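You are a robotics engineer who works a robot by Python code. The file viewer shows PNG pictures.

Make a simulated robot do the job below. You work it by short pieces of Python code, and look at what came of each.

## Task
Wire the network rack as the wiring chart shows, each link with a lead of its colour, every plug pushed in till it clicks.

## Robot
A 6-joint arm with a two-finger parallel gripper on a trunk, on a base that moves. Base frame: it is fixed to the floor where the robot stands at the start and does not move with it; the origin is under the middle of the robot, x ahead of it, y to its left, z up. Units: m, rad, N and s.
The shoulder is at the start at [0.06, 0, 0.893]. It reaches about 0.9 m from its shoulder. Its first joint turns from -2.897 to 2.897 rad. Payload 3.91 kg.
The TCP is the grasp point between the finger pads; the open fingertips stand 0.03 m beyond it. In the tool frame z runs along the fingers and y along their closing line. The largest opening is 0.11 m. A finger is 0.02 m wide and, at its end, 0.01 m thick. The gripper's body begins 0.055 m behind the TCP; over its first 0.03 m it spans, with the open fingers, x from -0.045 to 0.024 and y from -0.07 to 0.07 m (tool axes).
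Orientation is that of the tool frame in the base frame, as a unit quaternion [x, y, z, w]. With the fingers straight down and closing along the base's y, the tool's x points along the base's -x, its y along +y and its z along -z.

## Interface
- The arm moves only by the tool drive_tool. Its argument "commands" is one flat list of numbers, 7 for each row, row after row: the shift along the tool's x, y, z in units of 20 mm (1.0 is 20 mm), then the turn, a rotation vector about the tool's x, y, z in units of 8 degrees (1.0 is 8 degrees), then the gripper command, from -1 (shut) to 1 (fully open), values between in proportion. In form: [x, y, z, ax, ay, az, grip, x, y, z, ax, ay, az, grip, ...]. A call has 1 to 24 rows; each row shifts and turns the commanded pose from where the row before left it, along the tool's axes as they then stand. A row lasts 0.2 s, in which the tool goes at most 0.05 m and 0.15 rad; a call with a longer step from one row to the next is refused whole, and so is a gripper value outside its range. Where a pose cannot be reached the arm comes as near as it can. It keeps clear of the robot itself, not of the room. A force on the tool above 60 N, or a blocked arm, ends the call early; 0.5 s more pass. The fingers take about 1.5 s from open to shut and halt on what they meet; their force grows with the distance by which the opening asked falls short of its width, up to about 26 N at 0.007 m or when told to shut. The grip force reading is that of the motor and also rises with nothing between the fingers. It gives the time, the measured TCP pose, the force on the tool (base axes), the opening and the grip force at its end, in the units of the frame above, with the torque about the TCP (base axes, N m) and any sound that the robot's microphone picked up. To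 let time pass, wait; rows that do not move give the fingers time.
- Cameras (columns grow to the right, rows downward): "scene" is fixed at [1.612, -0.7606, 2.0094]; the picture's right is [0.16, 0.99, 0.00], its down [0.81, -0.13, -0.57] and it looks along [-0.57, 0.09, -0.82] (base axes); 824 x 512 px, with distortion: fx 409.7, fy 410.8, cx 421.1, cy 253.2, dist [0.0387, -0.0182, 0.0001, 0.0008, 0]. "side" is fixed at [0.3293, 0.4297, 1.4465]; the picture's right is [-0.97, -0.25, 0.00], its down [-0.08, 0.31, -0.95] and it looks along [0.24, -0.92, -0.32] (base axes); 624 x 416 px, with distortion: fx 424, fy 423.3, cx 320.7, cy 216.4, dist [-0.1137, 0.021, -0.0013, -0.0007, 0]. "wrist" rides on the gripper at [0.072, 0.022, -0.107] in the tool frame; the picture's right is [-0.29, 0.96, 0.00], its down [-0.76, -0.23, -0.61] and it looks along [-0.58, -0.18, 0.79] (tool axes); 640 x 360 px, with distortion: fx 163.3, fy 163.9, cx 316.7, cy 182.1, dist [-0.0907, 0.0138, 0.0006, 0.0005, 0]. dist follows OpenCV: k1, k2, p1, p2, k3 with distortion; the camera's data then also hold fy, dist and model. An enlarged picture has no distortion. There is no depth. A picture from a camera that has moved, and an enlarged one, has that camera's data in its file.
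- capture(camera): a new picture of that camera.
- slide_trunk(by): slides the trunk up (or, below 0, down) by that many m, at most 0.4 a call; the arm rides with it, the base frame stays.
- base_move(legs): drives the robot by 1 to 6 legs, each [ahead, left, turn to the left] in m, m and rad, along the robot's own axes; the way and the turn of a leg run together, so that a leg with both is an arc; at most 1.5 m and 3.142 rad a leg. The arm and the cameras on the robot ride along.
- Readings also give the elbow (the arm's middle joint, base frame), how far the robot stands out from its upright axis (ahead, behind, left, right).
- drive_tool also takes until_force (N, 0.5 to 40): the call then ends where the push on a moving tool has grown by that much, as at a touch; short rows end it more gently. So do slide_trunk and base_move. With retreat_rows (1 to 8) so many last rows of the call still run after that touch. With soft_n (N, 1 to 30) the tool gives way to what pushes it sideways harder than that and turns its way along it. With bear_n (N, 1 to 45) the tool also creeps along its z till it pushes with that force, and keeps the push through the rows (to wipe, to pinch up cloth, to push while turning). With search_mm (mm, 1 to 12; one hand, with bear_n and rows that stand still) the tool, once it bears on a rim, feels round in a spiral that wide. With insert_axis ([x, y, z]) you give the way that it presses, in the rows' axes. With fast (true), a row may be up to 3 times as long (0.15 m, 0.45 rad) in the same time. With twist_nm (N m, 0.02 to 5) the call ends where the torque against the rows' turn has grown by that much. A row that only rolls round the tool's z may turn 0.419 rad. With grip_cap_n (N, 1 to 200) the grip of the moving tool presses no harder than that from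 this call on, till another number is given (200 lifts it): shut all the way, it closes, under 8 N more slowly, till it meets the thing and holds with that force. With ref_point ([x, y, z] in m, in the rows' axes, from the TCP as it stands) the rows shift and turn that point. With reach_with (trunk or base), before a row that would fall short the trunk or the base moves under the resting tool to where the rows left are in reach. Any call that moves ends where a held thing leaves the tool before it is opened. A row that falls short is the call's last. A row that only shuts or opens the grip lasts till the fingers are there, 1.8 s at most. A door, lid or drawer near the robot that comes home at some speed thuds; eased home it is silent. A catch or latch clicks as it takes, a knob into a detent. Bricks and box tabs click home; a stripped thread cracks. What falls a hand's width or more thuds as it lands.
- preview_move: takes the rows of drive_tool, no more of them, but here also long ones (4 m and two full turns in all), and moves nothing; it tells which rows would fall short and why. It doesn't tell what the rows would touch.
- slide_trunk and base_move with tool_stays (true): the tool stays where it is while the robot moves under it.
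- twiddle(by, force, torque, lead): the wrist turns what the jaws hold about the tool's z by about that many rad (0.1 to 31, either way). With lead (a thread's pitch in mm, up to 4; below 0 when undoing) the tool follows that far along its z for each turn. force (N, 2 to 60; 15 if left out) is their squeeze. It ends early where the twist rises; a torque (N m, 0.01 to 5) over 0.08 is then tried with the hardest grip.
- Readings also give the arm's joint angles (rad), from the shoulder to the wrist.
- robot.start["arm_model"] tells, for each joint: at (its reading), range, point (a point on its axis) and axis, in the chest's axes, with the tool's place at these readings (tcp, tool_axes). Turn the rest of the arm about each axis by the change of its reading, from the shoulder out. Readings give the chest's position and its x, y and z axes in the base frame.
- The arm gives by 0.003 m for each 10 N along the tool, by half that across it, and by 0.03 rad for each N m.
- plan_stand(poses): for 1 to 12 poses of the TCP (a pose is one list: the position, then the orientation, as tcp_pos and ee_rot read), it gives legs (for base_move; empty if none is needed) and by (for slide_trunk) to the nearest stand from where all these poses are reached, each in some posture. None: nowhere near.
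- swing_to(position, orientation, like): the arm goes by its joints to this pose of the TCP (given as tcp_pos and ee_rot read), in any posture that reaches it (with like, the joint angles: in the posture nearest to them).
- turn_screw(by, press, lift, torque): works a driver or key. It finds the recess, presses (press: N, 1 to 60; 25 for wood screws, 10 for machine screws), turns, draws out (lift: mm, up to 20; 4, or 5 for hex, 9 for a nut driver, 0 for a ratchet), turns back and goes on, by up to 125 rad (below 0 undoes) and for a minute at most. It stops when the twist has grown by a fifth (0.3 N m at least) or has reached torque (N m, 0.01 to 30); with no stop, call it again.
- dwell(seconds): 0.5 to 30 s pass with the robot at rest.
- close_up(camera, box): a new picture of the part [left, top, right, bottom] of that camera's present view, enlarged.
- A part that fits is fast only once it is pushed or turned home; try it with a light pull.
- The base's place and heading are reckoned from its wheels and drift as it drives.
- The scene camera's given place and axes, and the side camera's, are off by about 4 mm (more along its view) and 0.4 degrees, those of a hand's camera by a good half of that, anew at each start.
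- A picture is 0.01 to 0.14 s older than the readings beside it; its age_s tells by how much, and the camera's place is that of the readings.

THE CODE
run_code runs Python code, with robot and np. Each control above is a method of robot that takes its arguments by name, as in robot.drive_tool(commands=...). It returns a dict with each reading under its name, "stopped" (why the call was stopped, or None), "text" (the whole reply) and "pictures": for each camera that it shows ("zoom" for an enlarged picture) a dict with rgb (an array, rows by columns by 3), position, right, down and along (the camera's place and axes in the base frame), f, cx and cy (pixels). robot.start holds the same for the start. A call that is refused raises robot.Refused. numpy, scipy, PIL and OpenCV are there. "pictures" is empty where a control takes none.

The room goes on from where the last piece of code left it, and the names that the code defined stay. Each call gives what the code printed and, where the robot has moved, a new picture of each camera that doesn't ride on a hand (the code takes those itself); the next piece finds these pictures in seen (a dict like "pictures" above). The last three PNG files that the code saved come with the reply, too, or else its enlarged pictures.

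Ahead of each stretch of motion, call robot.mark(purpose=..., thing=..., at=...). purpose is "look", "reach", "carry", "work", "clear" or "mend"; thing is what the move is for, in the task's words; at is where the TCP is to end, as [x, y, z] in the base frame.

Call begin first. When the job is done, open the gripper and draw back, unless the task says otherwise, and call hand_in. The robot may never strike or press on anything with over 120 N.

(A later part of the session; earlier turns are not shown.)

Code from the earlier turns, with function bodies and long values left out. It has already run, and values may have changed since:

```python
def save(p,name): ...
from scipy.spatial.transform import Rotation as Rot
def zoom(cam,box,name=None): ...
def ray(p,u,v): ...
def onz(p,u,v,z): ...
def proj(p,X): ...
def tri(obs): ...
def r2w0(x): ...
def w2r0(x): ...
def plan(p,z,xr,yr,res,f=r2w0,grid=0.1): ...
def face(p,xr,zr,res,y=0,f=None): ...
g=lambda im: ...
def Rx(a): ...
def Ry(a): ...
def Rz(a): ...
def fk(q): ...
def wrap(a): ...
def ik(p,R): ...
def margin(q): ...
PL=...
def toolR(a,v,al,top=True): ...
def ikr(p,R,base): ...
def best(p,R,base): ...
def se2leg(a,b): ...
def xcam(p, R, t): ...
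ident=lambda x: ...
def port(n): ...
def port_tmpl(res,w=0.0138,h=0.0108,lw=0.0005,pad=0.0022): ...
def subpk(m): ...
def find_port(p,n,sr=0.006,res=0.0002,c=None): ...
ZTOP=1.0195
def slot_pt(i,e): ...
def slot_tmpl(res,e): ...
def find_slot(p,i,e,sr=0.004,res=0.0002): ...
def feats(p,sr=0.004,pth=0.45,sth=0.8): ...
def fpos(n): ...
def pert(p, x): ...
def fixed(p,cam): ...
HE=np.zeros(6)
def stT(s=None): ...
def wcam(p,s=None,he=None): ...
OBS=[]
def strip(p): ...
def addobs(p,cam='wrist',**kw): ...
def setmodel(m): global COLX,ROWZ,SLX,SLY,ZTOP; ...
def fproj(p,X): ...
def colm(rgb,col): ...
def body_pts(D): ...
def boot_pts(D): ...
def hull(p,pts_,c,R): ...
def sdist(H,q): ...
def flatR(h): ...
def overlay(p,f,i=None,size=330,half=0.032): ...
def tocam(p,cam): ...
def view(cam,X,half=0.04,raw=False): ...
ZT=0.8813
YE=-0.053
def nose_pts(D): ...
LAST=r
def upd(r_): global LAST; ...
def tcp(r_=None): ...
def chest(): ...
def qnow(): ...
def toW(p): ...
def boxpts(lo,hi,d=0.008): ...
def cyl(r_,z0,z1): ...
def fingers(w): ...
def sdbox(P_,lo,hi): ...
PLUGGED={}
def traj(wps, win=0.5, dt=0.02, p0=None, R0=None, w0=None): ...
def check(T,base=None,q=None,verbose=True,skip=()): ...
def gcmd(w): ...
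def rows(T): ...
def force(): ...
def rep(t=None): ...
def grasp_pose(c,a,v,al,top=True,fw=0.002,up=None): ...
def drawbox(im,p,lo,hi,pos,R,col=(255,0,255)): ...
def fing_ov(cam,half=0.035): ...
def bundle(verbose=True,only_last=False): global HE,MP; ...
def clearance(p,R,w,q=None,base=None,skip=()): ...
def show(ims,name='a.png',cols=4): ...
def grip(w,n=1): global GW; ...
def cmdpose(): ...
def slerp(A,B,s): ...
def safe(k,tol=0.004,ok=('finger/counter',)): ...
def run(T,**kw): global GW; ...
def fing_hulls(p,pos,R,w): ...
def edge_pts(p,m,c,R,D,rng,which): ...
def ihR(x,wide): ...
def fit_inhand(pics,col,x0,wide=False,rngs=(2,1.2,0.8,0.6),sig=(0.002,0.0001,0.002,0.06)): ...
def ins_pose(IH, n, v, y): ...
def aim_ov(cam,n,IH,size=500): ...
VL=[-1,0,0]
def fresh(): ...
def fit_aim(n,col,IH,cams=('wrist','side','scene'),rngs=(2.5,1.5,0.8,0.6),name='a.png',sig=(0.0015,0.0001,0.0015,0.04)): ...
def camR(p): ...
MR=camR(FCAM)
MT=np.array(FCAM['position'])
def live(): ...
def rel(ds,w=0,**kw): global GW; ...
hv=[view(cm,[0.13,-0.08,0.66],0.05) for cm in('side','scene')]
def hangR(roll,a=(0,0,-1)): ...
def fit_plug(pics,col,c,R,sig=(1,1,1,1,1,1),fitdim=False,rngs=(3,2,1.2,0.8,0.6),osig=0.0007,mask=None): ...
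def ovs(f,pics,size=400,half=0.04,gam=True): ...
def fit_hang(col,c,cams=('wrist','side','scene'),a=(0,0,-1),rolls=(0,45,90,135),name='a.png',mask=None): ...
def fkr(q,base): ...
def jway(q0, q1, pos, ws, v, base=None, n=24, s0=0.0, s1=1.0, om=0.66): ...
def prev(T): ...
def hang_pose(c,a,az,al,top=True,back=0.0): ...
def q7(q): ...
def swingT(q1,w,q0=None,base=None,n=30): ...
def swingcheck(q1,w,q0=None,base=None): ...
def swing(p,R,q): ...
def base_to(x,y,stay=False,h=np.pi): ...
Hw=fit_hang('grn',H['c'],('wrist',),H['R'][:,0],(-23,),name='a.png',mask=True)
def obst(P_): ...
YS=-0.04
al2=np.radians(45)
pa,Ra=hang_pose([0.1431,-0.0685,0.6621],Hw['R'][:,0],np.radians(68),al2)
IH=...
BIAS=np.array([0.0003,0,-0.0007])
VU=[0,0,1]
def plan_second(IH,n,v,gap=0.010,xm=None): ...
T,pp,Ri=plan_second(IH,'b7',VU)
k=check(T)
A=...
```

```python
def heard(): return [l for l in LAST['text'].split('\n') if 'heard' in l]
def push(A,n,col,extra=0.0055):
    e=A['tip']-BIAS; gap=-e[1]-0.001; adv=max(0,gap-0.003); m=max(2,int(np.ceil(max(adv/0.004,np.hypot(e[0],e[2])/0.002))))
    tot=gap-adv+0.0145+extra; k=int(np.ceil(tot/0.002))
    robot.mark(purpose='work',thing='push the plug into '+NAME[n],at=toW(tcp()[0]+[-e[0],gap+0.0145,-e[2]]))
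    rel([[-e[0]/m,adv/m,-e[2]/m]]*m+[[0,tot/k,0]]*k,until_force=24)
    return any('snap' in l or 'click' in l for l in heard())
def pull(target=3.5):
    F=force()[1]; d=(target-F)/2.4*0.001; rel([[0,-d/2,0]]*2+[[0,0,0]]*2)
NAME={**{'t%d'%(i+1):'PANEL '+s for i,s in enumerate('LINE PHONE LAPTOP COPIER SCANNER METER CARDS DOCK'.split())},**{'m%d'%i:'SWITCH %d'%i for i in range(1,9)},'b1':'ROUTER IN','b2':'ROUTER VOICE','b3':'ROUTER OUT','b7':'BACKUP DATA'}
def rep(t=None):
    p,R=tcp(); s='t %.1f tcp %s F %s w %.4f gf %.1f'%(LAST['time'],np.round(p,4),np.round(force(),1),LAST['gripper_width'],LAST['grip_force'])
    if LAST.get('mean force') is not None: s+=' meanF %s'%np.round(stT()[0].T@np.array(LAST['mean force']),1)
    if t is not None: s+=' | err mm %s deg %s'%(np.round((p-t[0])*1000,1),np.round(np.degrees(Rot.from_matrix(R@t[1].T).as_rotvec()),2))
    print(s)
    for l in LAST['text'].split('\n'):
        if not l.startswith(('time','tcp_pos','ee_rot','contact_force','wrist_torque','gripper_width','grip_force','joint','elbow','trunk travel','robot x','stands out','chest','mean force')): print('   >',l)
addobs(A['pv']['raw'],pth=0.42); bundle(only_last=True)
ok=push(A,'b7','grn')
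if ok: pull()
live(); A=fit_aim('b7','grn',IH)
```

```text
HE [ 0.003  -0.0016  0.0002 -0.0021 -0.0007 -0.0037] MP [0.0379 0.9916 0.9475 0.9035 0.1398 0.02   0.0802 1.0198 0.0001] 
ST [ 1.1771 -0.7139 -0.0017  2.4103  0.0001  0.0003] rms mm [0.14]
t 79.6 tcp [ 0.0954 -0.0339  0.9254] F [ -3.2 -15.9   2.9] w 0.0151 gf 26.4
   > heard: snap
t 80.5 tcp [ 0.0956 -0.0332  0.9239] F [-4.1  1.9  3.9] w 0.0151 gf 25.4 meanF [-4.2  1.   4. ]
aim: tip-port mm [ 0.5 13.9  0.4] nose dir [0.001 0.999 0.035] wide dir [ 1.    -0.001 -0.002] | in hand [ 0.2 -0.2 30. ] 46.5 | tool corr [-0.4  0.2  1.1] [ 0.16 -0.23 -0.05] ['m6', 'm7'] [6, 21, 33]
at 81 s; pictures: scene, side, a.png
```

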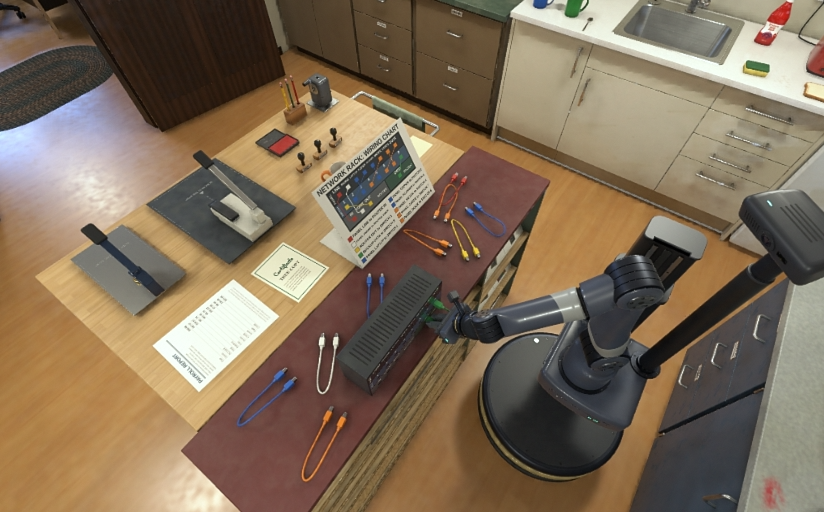

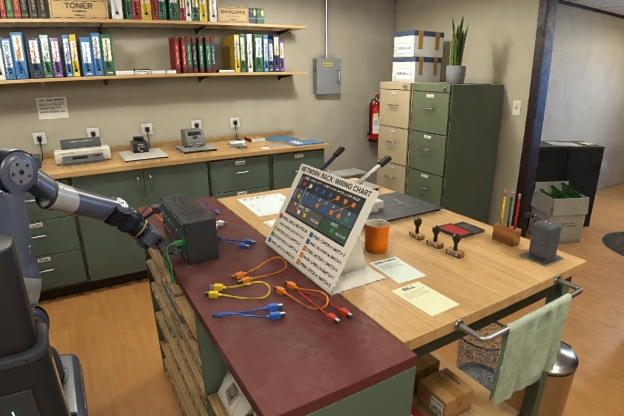

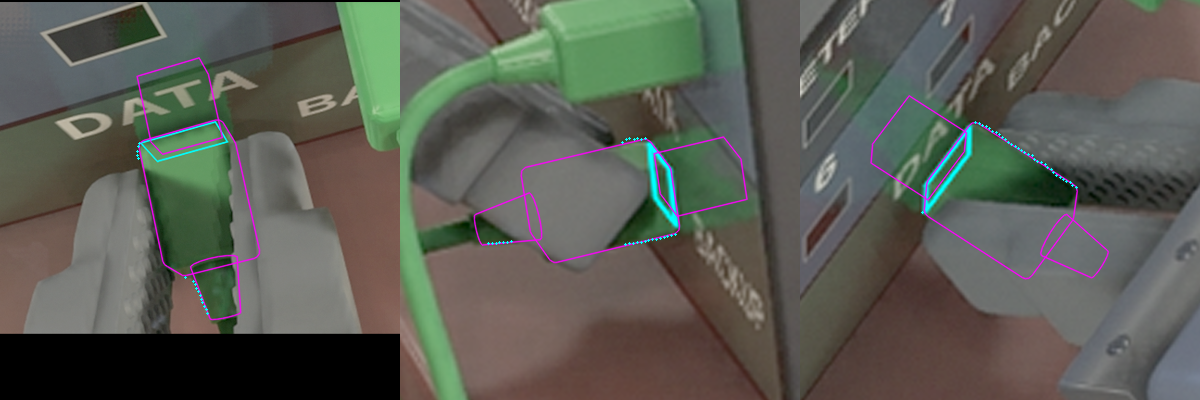

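```python
PLUGGED['b7']='grn'; BIAS=np.array([0,0,-0.0003])
COL={'red':'red','orA':'or','orB':'or','orC':'or','blA':'bl','blB':'bl','blC':'bl','yel':'yel','wht':'wht'}
ZP=0.8892
def pick_pose(c,h,al,top=True): return grasp_pose([c[0],c[1],ZP],[np.cos(h),np.sin(h),0],[0,0,1],al,top)
def pose_ok(p,R,b,w=0.03,br=1,mg=0.15,cl=0.008):
    S=ikr(p,R,b)
    if not S or margin(S[br])<mg or abs(S[br][4])<0.3: return False
    d=clearance(p,R,w,S[br],b); d.pop('finger/counter'); return min(d.values())>cl
for key in COL:
  for j in(0,1):
    x,y,h=PL[key][j]
    for a_ in(45,55):
        p,R=pick_pose((x,y+0.003),np.radians(h),np.radians(a_)); s=''
        for by,bz in[(-0.46,0.893),(-0.46,1.0),(-0.40,1.0),(-0.40,1.12)]:
            xs=[bx for bx in np.arange(-0.5,0.95,0.05) if pose_ok(p,R,(bx,by,np.pi,bz)) and ikr(p+[0,0,0.08],R,(bx,by,np.pi,bz))]
            s+=' | %.2f,%.2f: '%(by,bz)+(('%.2f..%.2f(%d)'%(xs[0],xs[-1],len(xs))) if xs else '-')
        print(key,j,a_,s)
```

```text
red 0 45  | -0.46,0.89: - | -0.46,1.00: - | -0.40,1.00: 0.30..0.80(11) | -0.40,1.12: 0.30..0.80(11)
red 0 55  | -0.46,0.89: - | -0.46,1.00: - | -0.40,1.00: 0.35..0.80(10) | -0.40,1.12: 0.35..0.80(10)
red 1 45  | -0.46,0.89: 0.50..0.60(3) | -0.46,1.00: 0.35..0.75(9) | -0.40,1.00: 0.25..0.90(14) | -0.40,1.12: 0.25..0.90(14)
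red 1 55  | -0.46,0.89: - | -0.46,1.00: 0.45..0.75(7) | -0.40,1.00: 0.30..0.90(13) | -0.40,1.12: 0.25..0.90(14)
orA 0 45  | -0.46,0.89: - | -0.46,1.00: - | -0.40,1.00: 0.55..0.85(7) | -0.40,1.12: 0.50..0.85(8)
orA 0 55  | -0.46,0.89: - | -0.46,1.00: - | -0.40,1.00: 0.50..0.85(8) | -0.40,1.12: 0.45..0.85(9)
orA 1 45  | -0.46,0.89: - | -0.46,1.00: 0.60..0.80(5) | -0.40,1.00: 0.50..0.90(9) | -0.40,1.12: 0.45..0.90(10)
orA 1 55  | -0.46,0.89: - | -0.46,1.00: 0.55..0.80(6) | -0.40,1.00: 0.40..0.90(11) | -0.40,1.12: 0.35..0.90(12)
orB 0 45  | -0.46,0.89: - | -0.46,1.00: - | -0.40,1.00: - | -0.40,1.12: -
orB 0 55  | -0.46,0.89: - | -0.46,1.00: - | -0.40,1.00: - | -0.40,1.12: -
orB 1 45  | -0.46,0.89: - | -0.46,1.00: - | -0.40,1.00: - | -0.40,1.12: -
orB 1 55  | -0.46,0.89: - | -0.46,1.00: - | -0.40,1.00: - | -0.40,1.12: -
orC 0 45  | -0.46,0.89: -0.50..-0.00(11) | -0.46,1.00: -0.50..0.05(12) | -0.40,1.00: -0.50..0.10(13) | -0.40,1.12: -0.50..0.10(13)
orC 0 55  | -0.46,0.89: -0.50..-0.00(11) | -0.46,1.00: -0.50..0.10(13) | -0.40,1.00: -0.50..0.15(14) | -0.40,1.12: -0.50..0.15(14)
orC 1 45  | -0.46,0.89: -0.50..-0.00(11) | -0.46,1.00: -0.50..0.10(13) | -0.40,1.00: -0.50..0.10(13) | -0.40,1.12: -0.50..0.15(14)
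orC 1 55  | -0.46,0.89: -0.50..0.05(12) | -0.46,1.00: -0.50..0.10(13) | -0.40,1.00: -0.50..0.15(14) | -0.40,1.12: -0.50..0.20(15)
blA 0 45  | -0.46,0.89: 0.05..0.90(13) | -0.46,1.00: -0.00..0.90(13) | -0.40,1.00: -0.00..0.90(12) | -0.40,1.12: -0.00..0.90(14)
blA 0 55  | -0.46,0.89: 0.65..0.90(6) | -0.46,1.00: 0.55..0.90(8) | -0.40,1.00: 0.05..0.90(12) | -0.40,1.12: -0.00..0.90(11)
blA 1 45  | -0.46,0.89: 0.10..0.90(13) | -0.46,1.00: 0.05..0.90(11) | -0.40,1.00: -0.00..0.90(12) | -0.40,1.12: -0.00..0.90(14)
blA 1 55  | -0.46,0.89: 0.70..0.90(5) | -0.46,1.00: 0.60..0.90(7) | -0.40,1.00: 0.05..0.90(13) | -0.40,1.12: 0.05..0.90(10)
blB 0 45  | -0.46,0.89: - | -0.46,1.00: - | -0.40,1.00: - | -0.40,1.12: -
blB 0 55  | -0.46,0.89: -0.05..0.25(7) | -0.46,1.00: -0.10..0.35(10) | -0.40,1.00: -0.15..0.45(13) | -0.40,1.12: -0.25..0.45(15)
blB 1 45  | -0.46,0.89: - | -0.46,1.00: - | -0.40,1.00: - | -0.40,1.12: -
blB 1 55  | -0.46,0.89: - | -0.46,1.00: - | -0.40,1.00: - | -0.40,1.12: -
blC 0 45  | -0.46,0.89: - | -0.46,1.00: - | -0.40,1.00: -0.50..-0.15(8) | -0.40,1.12: -0.50..-0.15(8)
blC 0 55  | -0.46,0.89: - | -0.46,1.00: - | -0.40,1.00: -0.50..-0.15(8) | -0.40,1.12: -0.50..-0.15(8)
blC 1 45  | -0.46,0.89: - | -0.46,1.00: -0.50..-0.25(6) | -0.40,1.00: -0.50..-0.10(9) | -0.40,1.12: -0.50..-0.10(9)
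blC 1 55  | -0.46,0.89: - | -0.46,1.00: -0.45..-0.25(5) | -0.40,1.00: -0.50..-0.05(10) | -0.40,1.12: -0.50..-0.05(10)
yel 0 45  | -0.46,0.89: - | -0.46,1.00: - | -0.40,1.00: 0.55..0.90(8) | -0.40,1.12: 0.55..0.90(8)
yel 0 55  | -0.46,0.89: - | -0.46,1.00: 0.65..0.80(4) | -0.40,1.00: 0.65..0.90(6) | -0.40,1.12: 0.60..0.90(7)
yel 1 45  | -0.46,0.89: - | -0.46,1.00: 0.55..0.85(7) | -0.40,1.00: 0.60..0.90(7) | -0.40,1.12: 0.60..0.90(7)
yel 1 55  | -0.46,0.89: - | -0.46,1.00: 0.65..0.90(6) | -0.40,1.00: 0.65..0.90(6) | -0.40,1.12: 0.65..0.90(6)
wht 0 45  | -0.46,0.89: -0.45..0.05(11) | -0.46,1.00: -0.50..0.15(14) | -0.40,1.00: -0.50..0.20(15) | -0.40,1.12: -0.50..0.25(16)
wht 0 55  | -0.46,0.89: -0.30..0.05(8) | -0.46,1.00: -0.35..0.15(11) | -0.40,1.00: -0.40..0.20(13) | -0.40,1.12: -0.45..0.25(15)
wht 1 45  | -0.46,0.89: - | -0.46,1.00: - | -0.40,1.00: - | -0.40,1.12: -
wht 1 55  | -0.46,0.89: - | -0.46,1.00: - | -0.40,1.00: - | -0.40,1.12: -
at 81 s; pictures: none, as the robot has not moved
```

```python
CAMB=np.concatenate([boxpts((-0.0135,-0.0135,-0.027),(0.0135,0.0135,0.001),0.006)@MR.T+MT+MR@HE[:3],np.linspace([0.03,0.01,-0.135],[0.075,0.025,-0.125],6)])
def why(p,R,b,w=0.03,br=1):
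    S=ikr(p,R,b)
    if not S: return 'far'
    d=clearance(p,R,w,S[br],b); d.pop('finger/counter'); k_=min(d,key=d.get); return '%s m%.2f %s %.3f'%(np.round(S[br],2),margin(S[br]),k_,d[k_])
for j in(0,1):
  x,y,h=PL['orB'][j]
  for a_,dh in[(50,0),(55,0),(50,-20),(55,-20),(50,20),(55,20)]:
    p,R=pick_pose((x,y+0.003),np.radians(h+dh),np.radians(a_))
    for bx in(0.15,0.38,0.6): print(j,a_,dh,bx,why(p,R,(bx,-0.39,np.pi,1.12)))
```

```text
0 50 0 0.15 [ 1.91  1.54  0.23  2.87 -2.03  2.73] m-0.02 body/counter 0.043
0 50 0 0.38 [ 1.57  1.36  0.62  3.12 -1.87  3.11] m-0.25 body/counter 0.043
0 50 0 0.6 [ 1.24  1.51  0.28 -2.94 -2.02 -2.83] m-0.07 body/counter 0.043
0 55 0 0.15 [ 1.92  1.43  0.41  2.91 -1.87  2.75] m-0.05 body/counter 0.050
0 55 0 0.38 [ 1.57  1.28  0.73  3.12 -1.74  3.11] m-0.26 body/counter 0.050
0 55 0 0.6 [ 1.24  1.41  0.45 -2.96 -1.86 -2.84] m-0.10 body/counter 0.050
0 50 -20 0.15 [ 1.99  1.66 -0.04  3.06 -2.21  3.02] m-0.21 body/counter 0.043
0 50 -20 0.38 [ 1.65  1.34  0.65 -2.99 -1.83 -2.92] m-0.13 body/counter 0.043
0 50 -20 0.6 [ 1.31  1.41  0.5  -2.77 -1.83 -2.59] m0.09 body/counter 0.043
0 55 -20 0.15 [ 1.99  1.49  0.29  3.08 -1.97  3.03] m-0.21 body/counter 0.050
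0 55 -20 0.38 [ 1.65  1.27  0.76 -3.   -1.71 -2.93] m-0.14 body/counter 0.050
0 55 -20 0.6 [ 1.3   1.34  0.62 -2.82 -1.71 -2.6 ] m0.05 body/counter 0.050
0 50 20 0.15 [ 1.85  1.41  0.5   2.73 -1.8   2.51] m0.14 body/counter 0.043
0 50 20 0.38 [ 1.49  1.33  0.68  2.94 -1.81  2.86] m-0.08 body/counter 0.043
0 50 20 0.6 [ 1.17  1.57  0.16 -3.13 -2.11 -3.12] m-0.27 body/counter 0.043
0 55 20 0.15 [ 1.86  1.34  0.61  2.77 -1.68  2.52] m0.09 body/counter 0.050
0 55 20 0.38 [ 1.5   1.26  0.79  2.96 -1.68  2.86] m-0.10 body/counter 0.050
0 55 20 0.6 [ 1.17  1.45  0.38 -3.13 -1.92 -3.12] m-0.27 body/counter 0.050
1 50 0 0.15 far
1 50 0 0.38 [ 1.63  1.37  0.58  3.08 -1.88  3.05] m-0.21 body/counter 0.043
1 50 0 0.6 [ 1.3   1.46  0.38 -2.98 -1.98 -2.9 ] m-0.12 body/counter 0.043
1 55 0 0.15 [ 1.98  1.53  0.2   2.87 -1.96  2.67] m-0.01 body/counter 0.050
1 55 0 0.38 [ 1.64  1.3   0.71  3.08 -1.75  3.05] m-0.22 body/counter 0.050
1 55 0 0.6 [ 1.3   1.38  0.53 -3.   -1.83 -2.91] m-0.14 body/counter 0.050
1 50 -20 0.15 far
1 50 -20 0.38 [ 1.71  1.36  0.6  -3.03 -1.87 -2.98] m-0.16 body/counter 0.043
1 50 -20 0.6 [ 1.37  1.38  0.55 -2.81 -1.82 -2.65] m0.05 body/counter 0.043
1 55 -20 0.15 far
1 55 -20 0.38 [ 1.71  1.29  0.72 -3.04 -1.74 -2.98] m-0.18 body/counter 0.050
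1 55 -20 0.6 [ 1.36  1.31  0.66 -2.85 -1.7  -2.66] m0.01 body/counter 0.050
1 50 20 0.15 [ 1.9   1.47  0.36  2.69 -1.84  2.42] m0.16 body/counter 0.043
1 50 20 0.38 [ 1.56  1.33  0.67  2.9  -1.8   2.8 ] m-0.04 body/counter 0.043
1 50 20 0.6 [ 1.23  1.49  0.32  3.11 -2.02  3.1 ] m-0.25 body/counter 0.043
1 55 20 0.15 [ 1.92  1.4   0.49  2.74 -1.73  2.44] m0.12 body/counter 0.050
1 55 20 0.38 [ 1.57  1.26  0.78  2.93 -1.68  2.8 ] m-0.06 body/counter 0.050
1 55 20 0.6 [ 1.23  1.39  0.49  3.12 -1.86  3.1 ] m-0.26 body/counter 0.050
at 81 s; pictures: none, as the robot has not moved
```

```python
def fit_table(key,j,cams=('scene','side'),c=None,h=None,mask=None,rngs=(5,3,2,1.2,0.8),zs=0.0005):
    x,y,hh=PL[key][j]; c=np.array([x,y+0.003,ZP]) if c is None else c; h=np.radians(hh) if h is None else h; pics=[view(cm,c,0.04) for cm in cams]
    f=fit_plug(pics,COL[key],c,flatR(h),sig=(1,1,zs,0.005,0.005,1),rngs=rngs,mask=mask); f['h']=np.arctan2(f['R'][1,0],f['R'][0,0]); f['pics']=pics
    print(key,j,cams,f['c'],'heading %.1f rms %.2f'%(np.degrees(f['h']),f['rms']),f['n']); return f
def seq(key,j,a_,dh,n1,n2,b,br0,side=VL):
    x,y,h=PL[key][j]; o=[]; al=np.radians(a_)
    for p,R,br in [(*pick_pose((x,y+0.003),np.radians(h+dh),al),br0),(*grasp_pose(port(n1)+[0,-0.0126,0],[0,1,0],side,al),br0),(*grasp_pose(port(n1)+[0,-0.09,0],[0,1,0],side,al),br0),(*hang_pose(port(n1)+[0.01,-0.068,-0.285],[0,0.1,-1],np.radians(70),np.radians(45),back=0.03),1),(*grasp_pose(port(n2)+[0,-0.02,0],[0,1,0],VU,np.radians(45),up=0),1)]:
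        S=ikr(p,R,b); o.append('far' if not S else '%s %.2f'%(np.round(S[br][3:],1),margin(S[br])))
    print(b[0],b[1],b[3],' | '.join(o))
for b in [(0.45,-0.41,np.pi,1.05),(0.52,-0.41,np.pi,1.05),(0.52,-0.43,np.pi,1.1),(0.47,-0.43,np.pi,1.1)]:
    for j in (0,1): seq('orA',j,50,0,'m7','t7',b,0)
fa=[fit_table('orA',j) for j in(0,1)]; show(sum([ovs(f,f['pics'],330) for f in fa],[]),'a.png')
save(view('side',[0.56,0.22,0.9],0.07),'b.png')
```

```text
0.45 -0.41 1.05 [0.6 1.9 1.1] 0.06 | [-1.3  1.8 -2.3] 0.17 | [-1.1  1.9 -2.2] 0.12 | [ 1.6 -0.9 -0.2] 0.73 | [ 2.  -0.7  1.7] 0.83
0.45 -0.41 1.05 [0.6 1.8 0.9] 0.24 | [-1.3  1.8 -2.3] 0.17 | [-1.1  1.9 -2.2] 0.12 | [ 1.6 -0.9 -0.2] 0.73 | [ 2.  -0.7  1.7] 0.83
0.52 -0.41 1.05 [0.6 1.8 1.1] 0.24 | [-1.3  1.9 -2.5] 0.08 | [-1.2  2.  -2.3] 0.02 | [ 1.8 -0.9 -0.4] 0.69 | [ 2.1 -0.8  1.7] 0.74
0.52 -0.41 1.05 [0.6 1.6 1. ] 0.36 | [-1.3  1.9 -2.5] 0.08 | [-1.2  2.  -2.3] 0.02 | [ 1.8 -0.9 -0.4] 0.69 | [ 2.1 -0.8  1.7] 0.74
0.52 -0.43 1.1 [0.6 1.8 1.1] 0.03 | [-1.3  1.9 -2.4] 0.11 | [-1.2  2.  -2.3] 0.05 | [ 1.8 -0.9 -0.4] 0.56 | [ 2.  -0.7  1.8] 0.86
0.52 -0.43 1.1 [0.6 1.6 1. ] 0.36 | [-1.3  1.9 -2.4] 0.11 | [-1.2  2.  -2.3] 0.05 | [ 1.8 -0.9 -0.4] 0.56 | [ 2.  -0.7  1.8] 0.86
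0.47 -0.43 1.1 far | [-1.3  1.8 -2.3] 0.18 | [-1.2  1.9 -2.2] 0.13 | [ 1.7 -0.9 -0.2] 0.58 | [ 1.9 -0.6  1.9] 0.90
0.47 -0.43 1.1 [0.6 1.7 0.9] 0.27 | [-1.3  1.8 -2.3] 0.18 | [-1.2  1.9 -2.2] 0.13 | [ 1.7 -0.9 -0.2] 0.58 | [ 1.9 -0.6  1.9] 0.90
orA 0 ('scene', 'side') [0.4598 0.2067 0.8893] heading -163.8 rms 0.26 [41, 82]
orA 1 ('scene', 'side') [0.4702 0.1681 0.8893] heading -162.8 rms 0.27 [40, 79]
at 81 s; pictures: a.png, b.png
```

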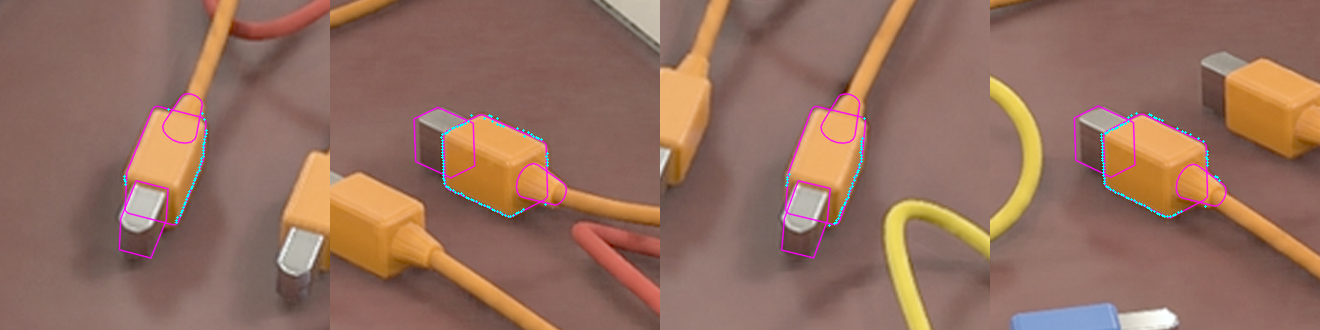

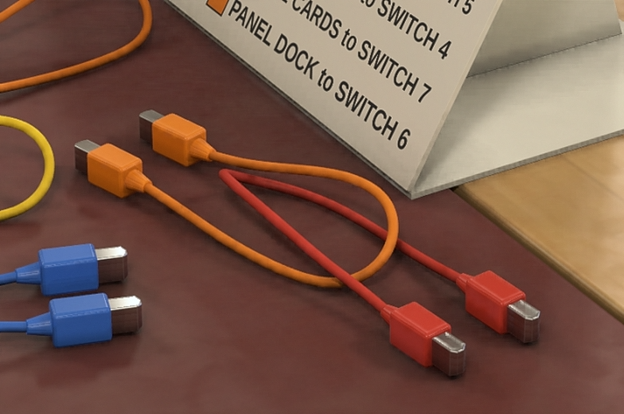

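```python
PERSIST=False; CMD=[]
p0,R0=live(); b0=chest()
Tr=traj([(p0-R0[:,2]*0.025,R0,0.03,0.07),(p0-R0[:,2]*0.06+[0,-0.02,0],R0,0.03,0.12)],w0=0.03,win=0.3); k=check(Tr)
b1=(0.52,-0.41,b0[2],1.05); al=np.radians(48)
pg,Rg=pick_pose(fa[0]['c'],fa[0]['h'],al); print(why(pg,Rg,b1,0.028,0))
for dz in(0.05,0.1):
    qa=ikr(pg+[0,0,dz],Rg,b1)[0]; print(qa); swingcheck(qa,0.03,k['q'],b1)
```

```text
rows 6 limit margin 0.53 max dq 0.05 min|j5| 0.59 q end [ 0.79  0.1   1.85  2.33 -0.75  1.26] 
  clear [((0.0045, 0), 'finger/rack'), ((0.0045, 2), 'finger/plug m8'), ((0.006, 0), 'finger/plug b7'), ((0.0132, 0), 'finger/counter'), ((0.0348, 0), 'body/plug m8')]
[1.79 1.37 0.38 0.64 1.76 1.07] m0.25 body/chart 0.022
[1.79   1.3119 0.3443 0.6515 1.8328 1.1264]
swing [((0.045, 28), 'body/chart'), ((0.051, 29), 'finger/counter'), ((0.052, 26), 'finger/chart'), ((0.09, 29), 'body/counter')]
[[ 0.244 -0.023  1.1  ]
 [ 0.186  0.09   1.157]
 [ 0.15   0.176  1.197]
 [ 0.137  0.233  1.203]
 [ 0.156  0.267  1.169]
 [ 0.213  0.277  1.105]
 [ 0.307  0.263  1.026]
 [ 0.426  0.221  0.954]]
[1.79   1.277  0.2656 0.6736 1.9224 1.1997]
swing [((0.07, 28), 'body/chart'), ((0.077, 26), 'finger/chart'), ((0.093, 0), 'finger/rack'), ((0.101, 29), 'finger/counter')]
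[[ 0.244 -0.023  1.1  ]
 [ 0.182  0.092  1.166]
 [ 0.143  0.176  1.217]
 [ 0.13   0.23   1.232]
 [ 0.148  0.261  1.207]
 [ 0.206  0.271  1.147]
 [ 0.302  0.259  1.071]
 [ 0.425  0.22   1.003]]
at 81 s; pictures: none, as the robot has not moved
```

```python
def trunk_to(z,stay=False):
    by=float(z-chest()[3]); upd(robot.slide_trunk(by=by,tool_stays=True) if stay else robot.slide_trunk(by=by)); rep()
ps=pg+[0,-0.09,0.13]; qa=ikr(ps,Rg,b1)[0]; print(qa); cl=swingcheck(qa,0.03,k['q'],b1)
if cl>0.07:
    robot.mark(purpose='clear',thing='green plug in BACKUP DATA',at=toW(Tr[-1][0]))
    grip(0.03); run(Tr)
    robot.mark(purpose='reach',thing='orange lead, first plug',at=toW(pg))
    trunk_to(1.05); base_to(0.52,-0.41)
    qa=ikr(ps,Rg,chest())[0]
    if swingcheck(qa,0.03)>0.06:
        swing(ps,Rg,qa); CMD=[]
        T=traj([(pg+[0,-0.01,0.07],Rg,0.028,0.15),(pg+[0,0,0.04],Rg,0.028,0.1)],win=0.4); k=check(T)
        if safe(k,0.015): 
            run(T); live(); fw=fit_table('orA',0,('wrist',),fa[0]['c'],fa[0]['h'],mask=True,rngs=(8,6,4,2,1,0.8)); show(ovs(fw,fw['pics'],500,0.06))
save(view('side',[0.11,-0.06,0.9],0.1),'b.png')
```

```text
[1.8237 0.9069 0.8893 0.6221 1.74   1.0139]
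swing [((0.093, 0), 'finger/rack'), ((0.131, 29), 'finger/counter'), ((0.142, 4), 'body/rack'), ((0.155, 24), 'finger/chart')]
[[ 0.244 -0.023  1.1  ]
 [ 0.207  0.071  1.15 ]
 [ 0.183  0.139  1.187]
 [ 0.176  0.181  1.196]
 [ 0.194  0.2    1.173]
 [ 0.244  0.199  1.127]
 [ 0.325  0.176  1.072]
 [ 0.43   0.131  1.027]]
t 81.6 tcp [ 0.0956 -0.0362  0.9242] F [-0.1  0.4 -0.1] w 0.0299 gf 0.0 meanF [ 0.2  0.3 -0. ]
t 83.6 tcp [ 0.0943 -0.0981  0.9671] F [-0.2 -0.3  0.5] w 0.0299 gf 0.0 | err mm [-1.8 -2.6  2. ] deg [-0.3  -0.43 -0.11]
t 86.0 tcp [ 0.0951 -0.0993  1.1225] F [-0.8  0.3  1.3] w 0.0299 gf 0.0
t 87.7 tcp [ 0.2425 -0.0476  1.1242] F [ 0.7  0.4 -0.1] w 0.0299 gf 0.2
  base [ 0.521 -0.41  -3.14   1.051] q [ 0.785  0.098  1.838  2.339 -0.768  1.255]
swing [((0.095, 0), 'finger/rack'), ((0.131, 29), 'finger/counter'), ((0.144, 4), 'body/rack'), ((0.155, 24), 'finger/chart')]
[[ 0.242 -0.027  1.102]
 [ 0.205  0.069  1.152]
 [ 0.181  0.138  1.189]
 [ 0.175  0.18   1.198]
 [ 0.193  0.2    1.176]
 [ 0.242  0.199  1.128]
 [ 0.324  0.176  1.073]
 [ 0.43   0.131  1.027]]
t 92.2 tcp [0.4765 0.1222 1.0419] F [0.2 0.3 0. ] w 0.0299 gf 0.0 | err mm [-0.7  0.5  0.3] deg [-0.1   0.26  0.08]
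  q [1.826 0.904 0.892 0.625 1.74  1.014]
rows 7 limit margin 0.19 max dq 0.14 min|j5| 1.74 q end [1.79 1.32 0.36 0.65 1.81 1.11] 
  clear [((0.041, 7), 'body/chart'), ((0.0413, 7), 'finger/counter'), ((0.0574, 7), 'finger/chart'), ((0.0803, 7), 'body/counter'), ((0.0929, 7), 'forearm/chart')]
t 94.0 tcp [0.4778 0.2108 0.9528] F [ 0.8 -0.1 -0.4] w 0.0285 gf 0.0 | err mm [ 0.6 -0.9  1.2] deg [-0.16 -0.02 -0.11]
orA 0 ('wrist',) [0.4596 0.205  0.8926] heading -164.6 rms 0.11 [86]
at 94 s; pictures: scene, side, a.png, b.png
```

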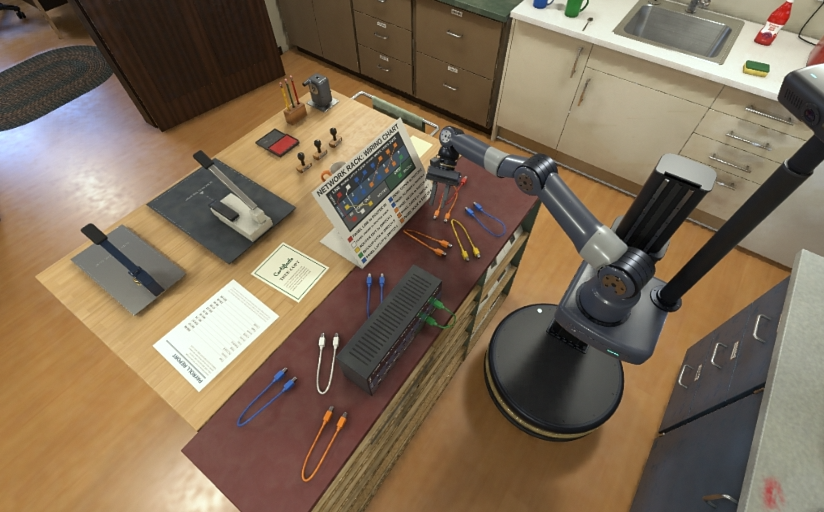

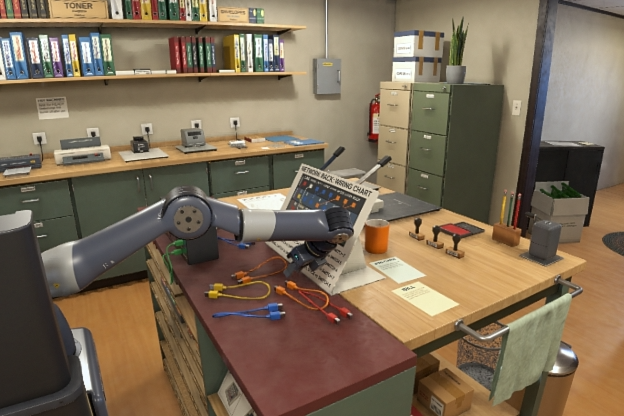

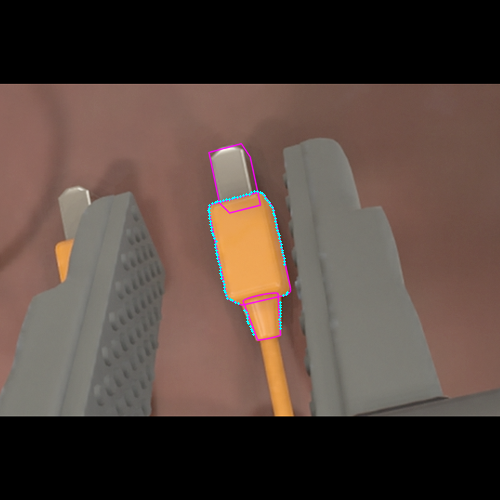

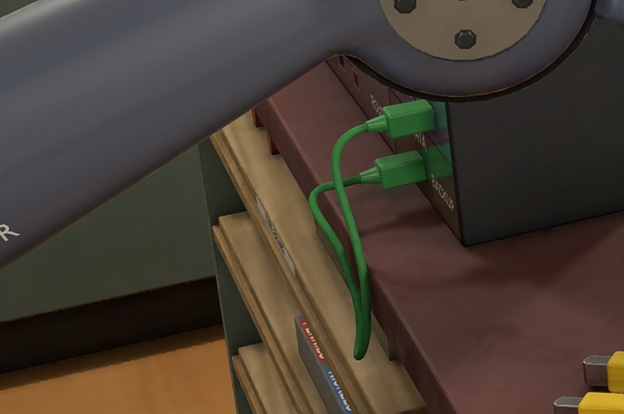

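```python
def take(key,j,c,h,al,dh=0.,top=True,w=0.028):
    global IH
    zr=tcp()[0][2]; p0,R0=live(); fw=fit_table(key,j,('wrist',),np.r_[c[:2],ZP],h,mask=True,rngs=(8,6,4,2,1,0.8),zs=1e-6)
    if fw['n'][0]<35 or fw['rms']>0.3: show(ovs(fw,fw['pics'],500,0.06)); print('poor fit'); return None
    pg,Rg=pick_pose(fw['c'],fw['h']+dh,al,top); pg[2]+=0.0006+(p0[2]-zr)/2
    T=traj([(pg+[0,0,0.012],Rg,w,0.06),(pg,Rg,w,0.025)],win=0.3); k=check(T)
    if not safe(k): print('unsafe'); return None
    run(T,until_force=6); grip(0); p,R=live(); c=fw['c'].copy(); x0=np.r_[R.T@(c-p),al*(1 if top else -1)]; x0[1]=0; print('prior',np.round(x0[:3]*1000,1))
    pics=[view(cm,p+R@x0[:3],0.03) for cm in('wrist','side','scene')]; IH=fit_inhand(pics,COL[key],x0,False,rngs=(3,2,1.2,0.8),sig=(0.001,0.0001,0.001,0.02))
    show([g(i) for i in IH['ims']]+ovs(fw,fw['pics'],330)); return IH
take('orA',0,fa[0]['c'],fa[0]['h'],al)
save(view('side',[0.56,0.22,0.9],0.07),'b.png')
```

```text
orA 0 ('wrist',) [0.4589 0.2044 0.8892] heading -164.4 rms 0.15 [87]
rows 7 limit margin 0.20 max dq 0.02 min|j5| 1.73 q end [1.79 1.35 0.42 0.64 1.73 1.07] 
  clear [((0.0018, 7), 'finger/counter'), ((0.0245, 7), 'body/chart'), ((0.0409, 7), 'body/counter'), ((0.0417, 7), 'finger/chart'), ((0.0782, 7), 'forearm/chart')]
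t 96.3 tcp [0.4783 0.2106 0.9124] F [-0.4 -0.2 -0.6] w 0.0285 gf 0.1 | err mm [2.  1.4 0.2] deg [-0.16 -0.02  0.5 ]
t 97.1 tcp [0.4778 0.2103 0.9136] F [ 0.2 -0.2  1.8] w 0.0131 gf 26.5 meanF [-0.2  0.1  0.7]
prior [ 0.1  0.  28.3]
in hand mm [-1.33  0.   28.03] deg 47.8 cam offsets [ 0.   0.  -0.  -0.2  0.3  0.7 -0.4 -0.3 -0.5] [24, 4, 21]
at 97 s; pictures: scene, side, a.png, b.png
```

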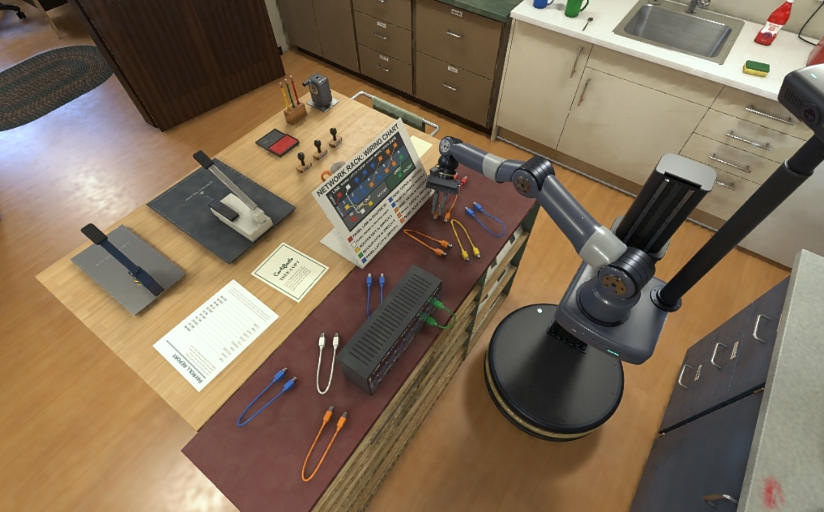

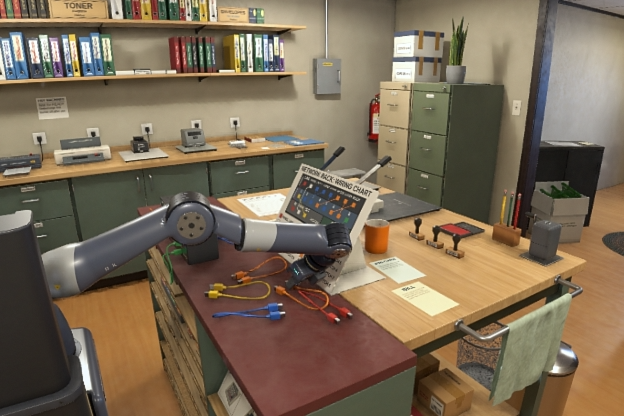

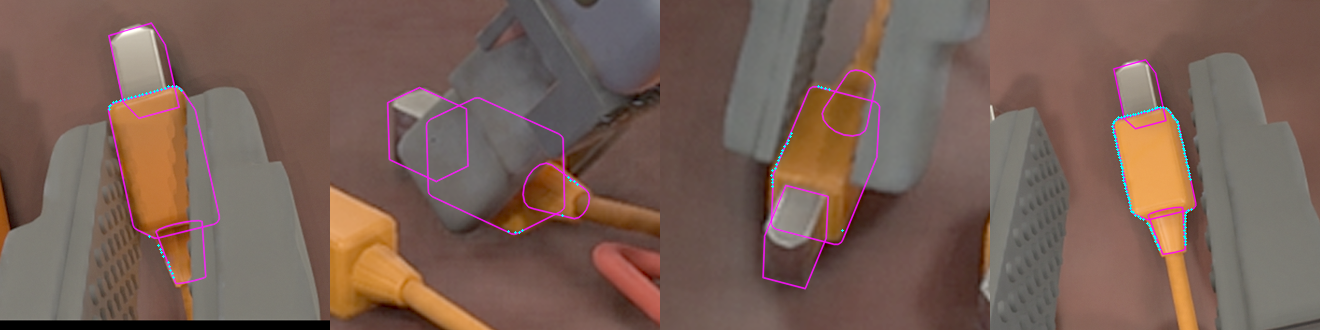

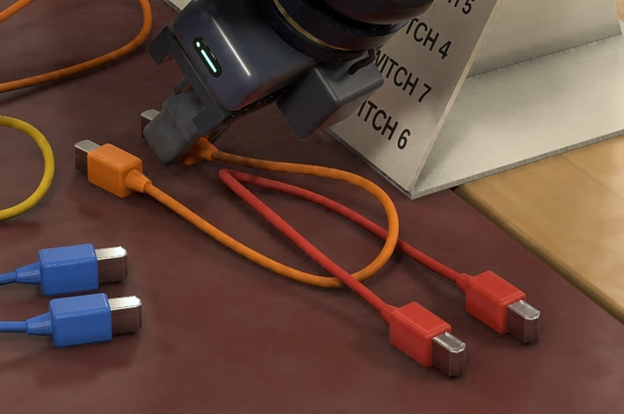

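```python
VR=[1,0,0]; p0,R0=live(); pp,Ri=ins_pose(IH,'t8',VR,-0.035)
for b in[chest(),(0.42,-0.41,np.pi,1.05),(0.42,-0.45,np.pi,1.05),(0.38,-0.45,np.pi,1.05)]: print(why(pp,Ri,b,0.013,0),why(pp+[0,-0.07,0.03],Ri,b,0.013,0))
T=traj([(p0+[0.02,-0.005,0.06],R0,0,0.1),([0.57,0.19,1.08],Rz(-0.45)@R0,0,0.1)],win=0.5); k=check(T)
if safe(k):
    robot.mark(purpose='carry',thing='orange lead, first plug to PANEL DOCK',at=toW(pp+[0,0.023,0]))
    run(T); save(view('side',[0.57,0.2,0.96],0.13),'a.png'); save(view('scene',[0.57,0.2,0.92],0.13),'b.png')
```

```text
[0.96 0.79 2.17 2.92 1.4  1.61] m-0.06 finger/plug m8 0.021 [0.77 0.65 2.35 3.11 1.43 1.57] m-0.25 finger/plug m8 0.082
[1.33 0.79 2.3  2.55 1.52 1.6 ] m0.32 finger/plug m8 0.021 [1.23 0.66 2.51 2.65 1.6  1.56] m0.14 finger/plug m8 0.082
[1.37 0.79 2.18 2.5  1.43 1.67] m0.36 finger/plug m8 0.021 [1.3  0.65 2.4  2.58 1.49 1.62] m0.25 finger/plug m8 0.082
[1.52 0.79 2.2  2.35 1.46 1.68] m0.46 finger/plug m8 0.021 [1.5  0.65 2.42 2.38 1.52 1.62] m0.23 finger/plug m8 0.082
rows 13 limit margin 0.18 max dq 0.05 min|j5| 1.70 q end [1.97 1.   0.6  0.72 1.7  1.38] 
  clear [((-0.0001, 0), 'finger/counter'), ((0.0205, 0), 'body/chart'), ((0.039, 0), 'body/counter'), ((0.0497, 0), 'finger/chart'), ((0.0743, 0), 'forearm/chart')]
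t 100.1 tcp [0.5699 0.187  1.0831] F [-0.4 -1.  -0. ] w 0.0131 gf 25.8 | err mm [-0.1 -3.   3.1] deg [-0.19 -0.36  0.12]
at 100 s; pictures: scene, side, a.png, b.png
```

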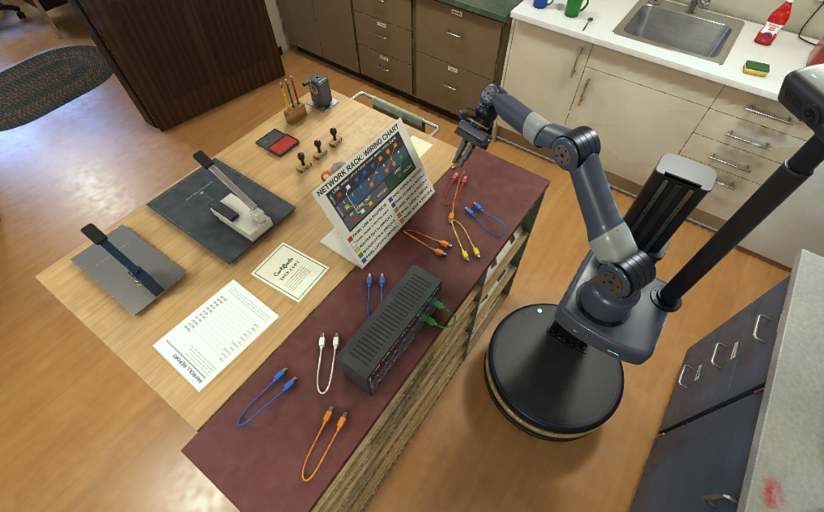

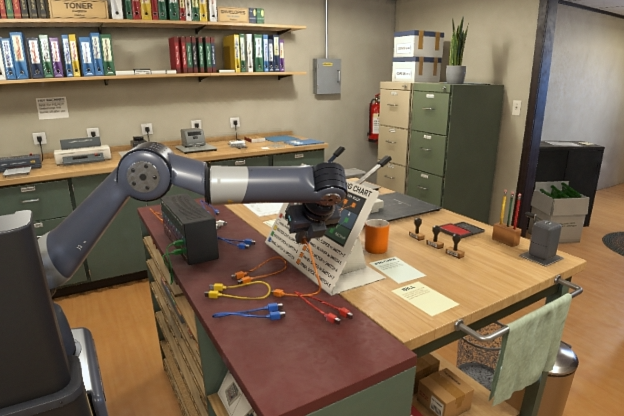

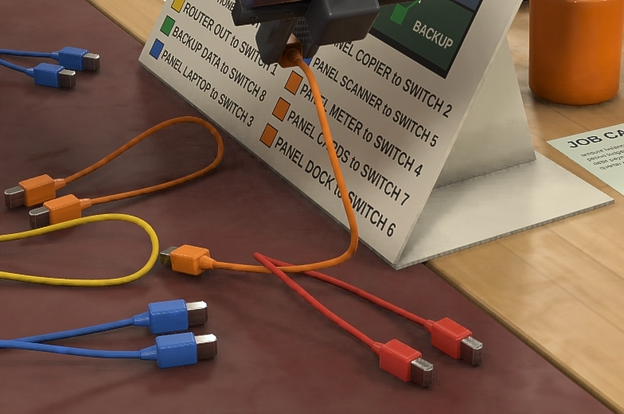

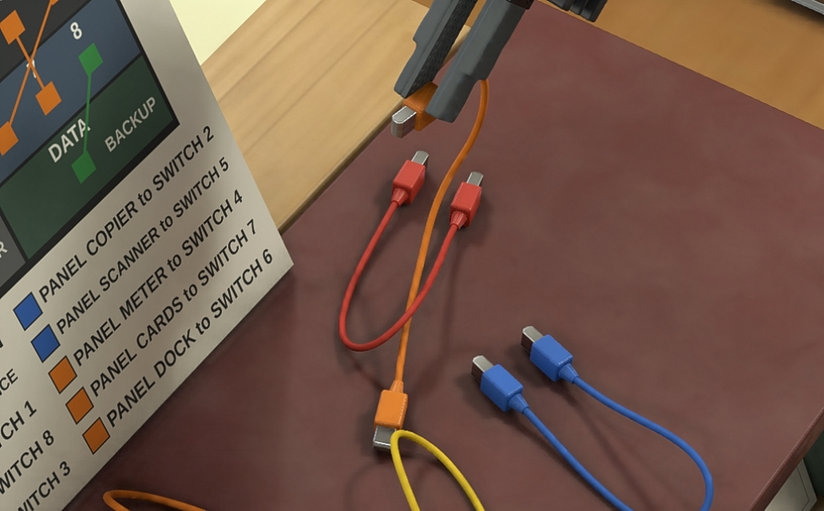

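```python
p0,R0=live()
T=traj([([0.575,0.17,1.18],Rz(-0.35)@R0,0,0.07),([0.56,0.13,1.27],Rz(-0.7)@R0,0,0.08)],win=0.5); k=check(T)
if safe(k):
    run(T); save(view('side',[0.57,0.18,1.02],0.2),'a.png'); save(view('scene',[0.57,0.2,0.92],0.13),'b.png')
```

```text
rows 16 limit margin 0.30 max dq 0.06 min|j5| 1.42 q end [1.98 0.47 0.91 0.65 1.42 2.05] 
  clear [((0.1474, 0), 'finger/chart'), ((0.1588, 0), 'body/chart'), ((0.1722, 0), 'finger/counter'), ((0.1995, 0), 'cam/chart'), ((0.2116, 0), 'body/counter')]
t 103.9 tcp [0.5612 0.1263 1.2713] F [ 0.8 -0.6 -0.3] w 0.0131 gf 25.2 | err mm [ 1.2 -3.7  1.3] deg [ 0.26 -0.01 -0.29]
at 104 s; pictures: scene, side, a.png, b.png
```

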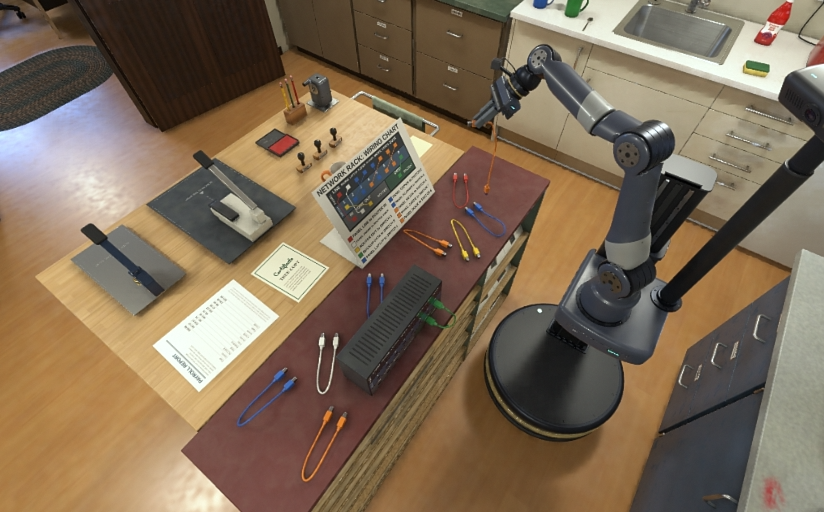

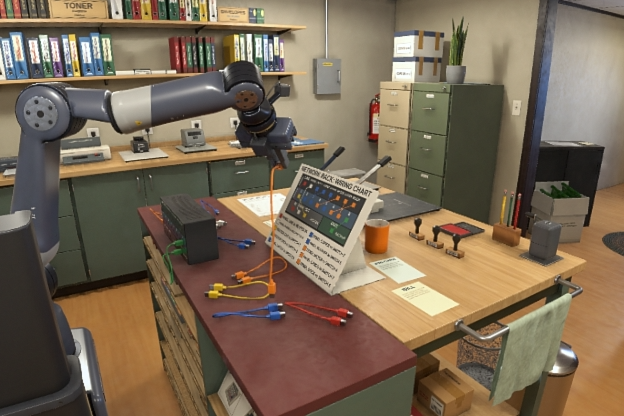

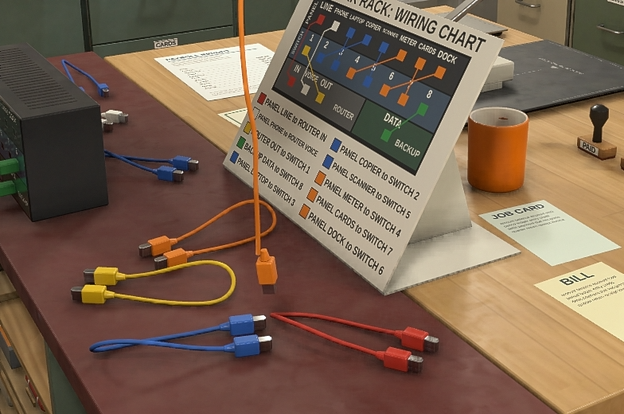

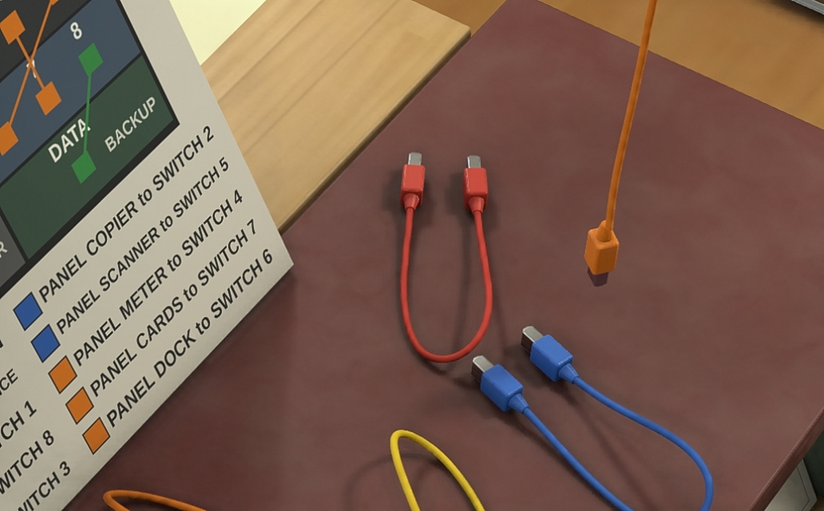

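```python
def plan_first(IH,n,v,br,via,gap=0.010,s0=0.,s1=0.8,out=0.06,v_=0.16):
    b=chest(); pp,Ri=ins_pose(IH,n,v,-0.0251-gap); pp=pp+BIAS; p0,R0=tcp(); mid=pp+[0,-out,0.02]
    q0=min(ikr(p0,R0,b),key=lambda s:np.abs(s-qnow()).sum()); q1=ikr(mid,Ri,b)[br]
    W=jway(q0,q1,[p0]+via+[mid],(0,0),v_,om=0.68)
    return traj(W+[(pp+[0,-0.015,0],Ri,0,0.1),(pp,Ri,0,0.05)],win=0.5),pp,Ri
def aim(n,col,extra=True):
    global A
    live(); A=fit_aim(n,col,IH,rngs=(5,3,1.5,0.8))
    if len(A['F'])>=2: addobs(A['pv']['raw'],pth=0.42); OBS[-1][3]=[f for f in OBS[-1][3] if f[0] not in PLUGGED]; bundle(False,True)
    if extra: show([g(A['pv']['rgb']),view('side',port(n)+[0,-0.05,-0.03],0.1)['rgb']],'b.png',2)
base_to(0.40,-0.45); live()
T,pp,Ri=plan_first(IH,'t8',VR,0,[[0.33,-0.08,1.26],[0.2,-0.12,1.2]]); k=check(T)
if safe(k):
    run(T); aim('t8','or')
```

```text
t 109.7 tcp [0.4419 0.0859 1.2707] F [-0.9  0.5 -1.1] w 0.0131 gf 25.9
  base [ 0.404 -0.451 -3.137  1.051] q [1.981 0.456 0.929 0.648 1.41  2.046]
rows 26 limit margin 0.28 max dq 0.12 min|j5| 1.40 q end [1.43 0.79 2.18 2.44 1.45 1.67] 
  clear [((0.0254, 26), 'finger/rack'), ((0.0276, 26), 'finger/plug m8'), ((0.0582, 26), 'body/counter'), ((0.0656, 26), 'cam/counter'), ((0.0768, 26), 'finger/plug b7')]
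t 117.3 tcp [ 0.1568 -0.0533  0.991 ] F [-0.3  0.   0.1] w 0.0131 gf 26.2 | err mm [ 2.4 -0.4 -0.3] deg [-0.12 -0.13  0.27]
aim: tip-port mm [ 1.2 -8.3 -0.9] nose dir [ 0.015  1.    -0.006] wide dir [ 1.    -0.015  0.003] | in hand [-1.3 -0.  27.7] 48.8 | tool corr [0.3 1.4 1.1] [-0.29 -0.01 -0.08] ['t8'] [22, 38, 65]
at 119 s; pictures: scene, side, a.png, b.png
```

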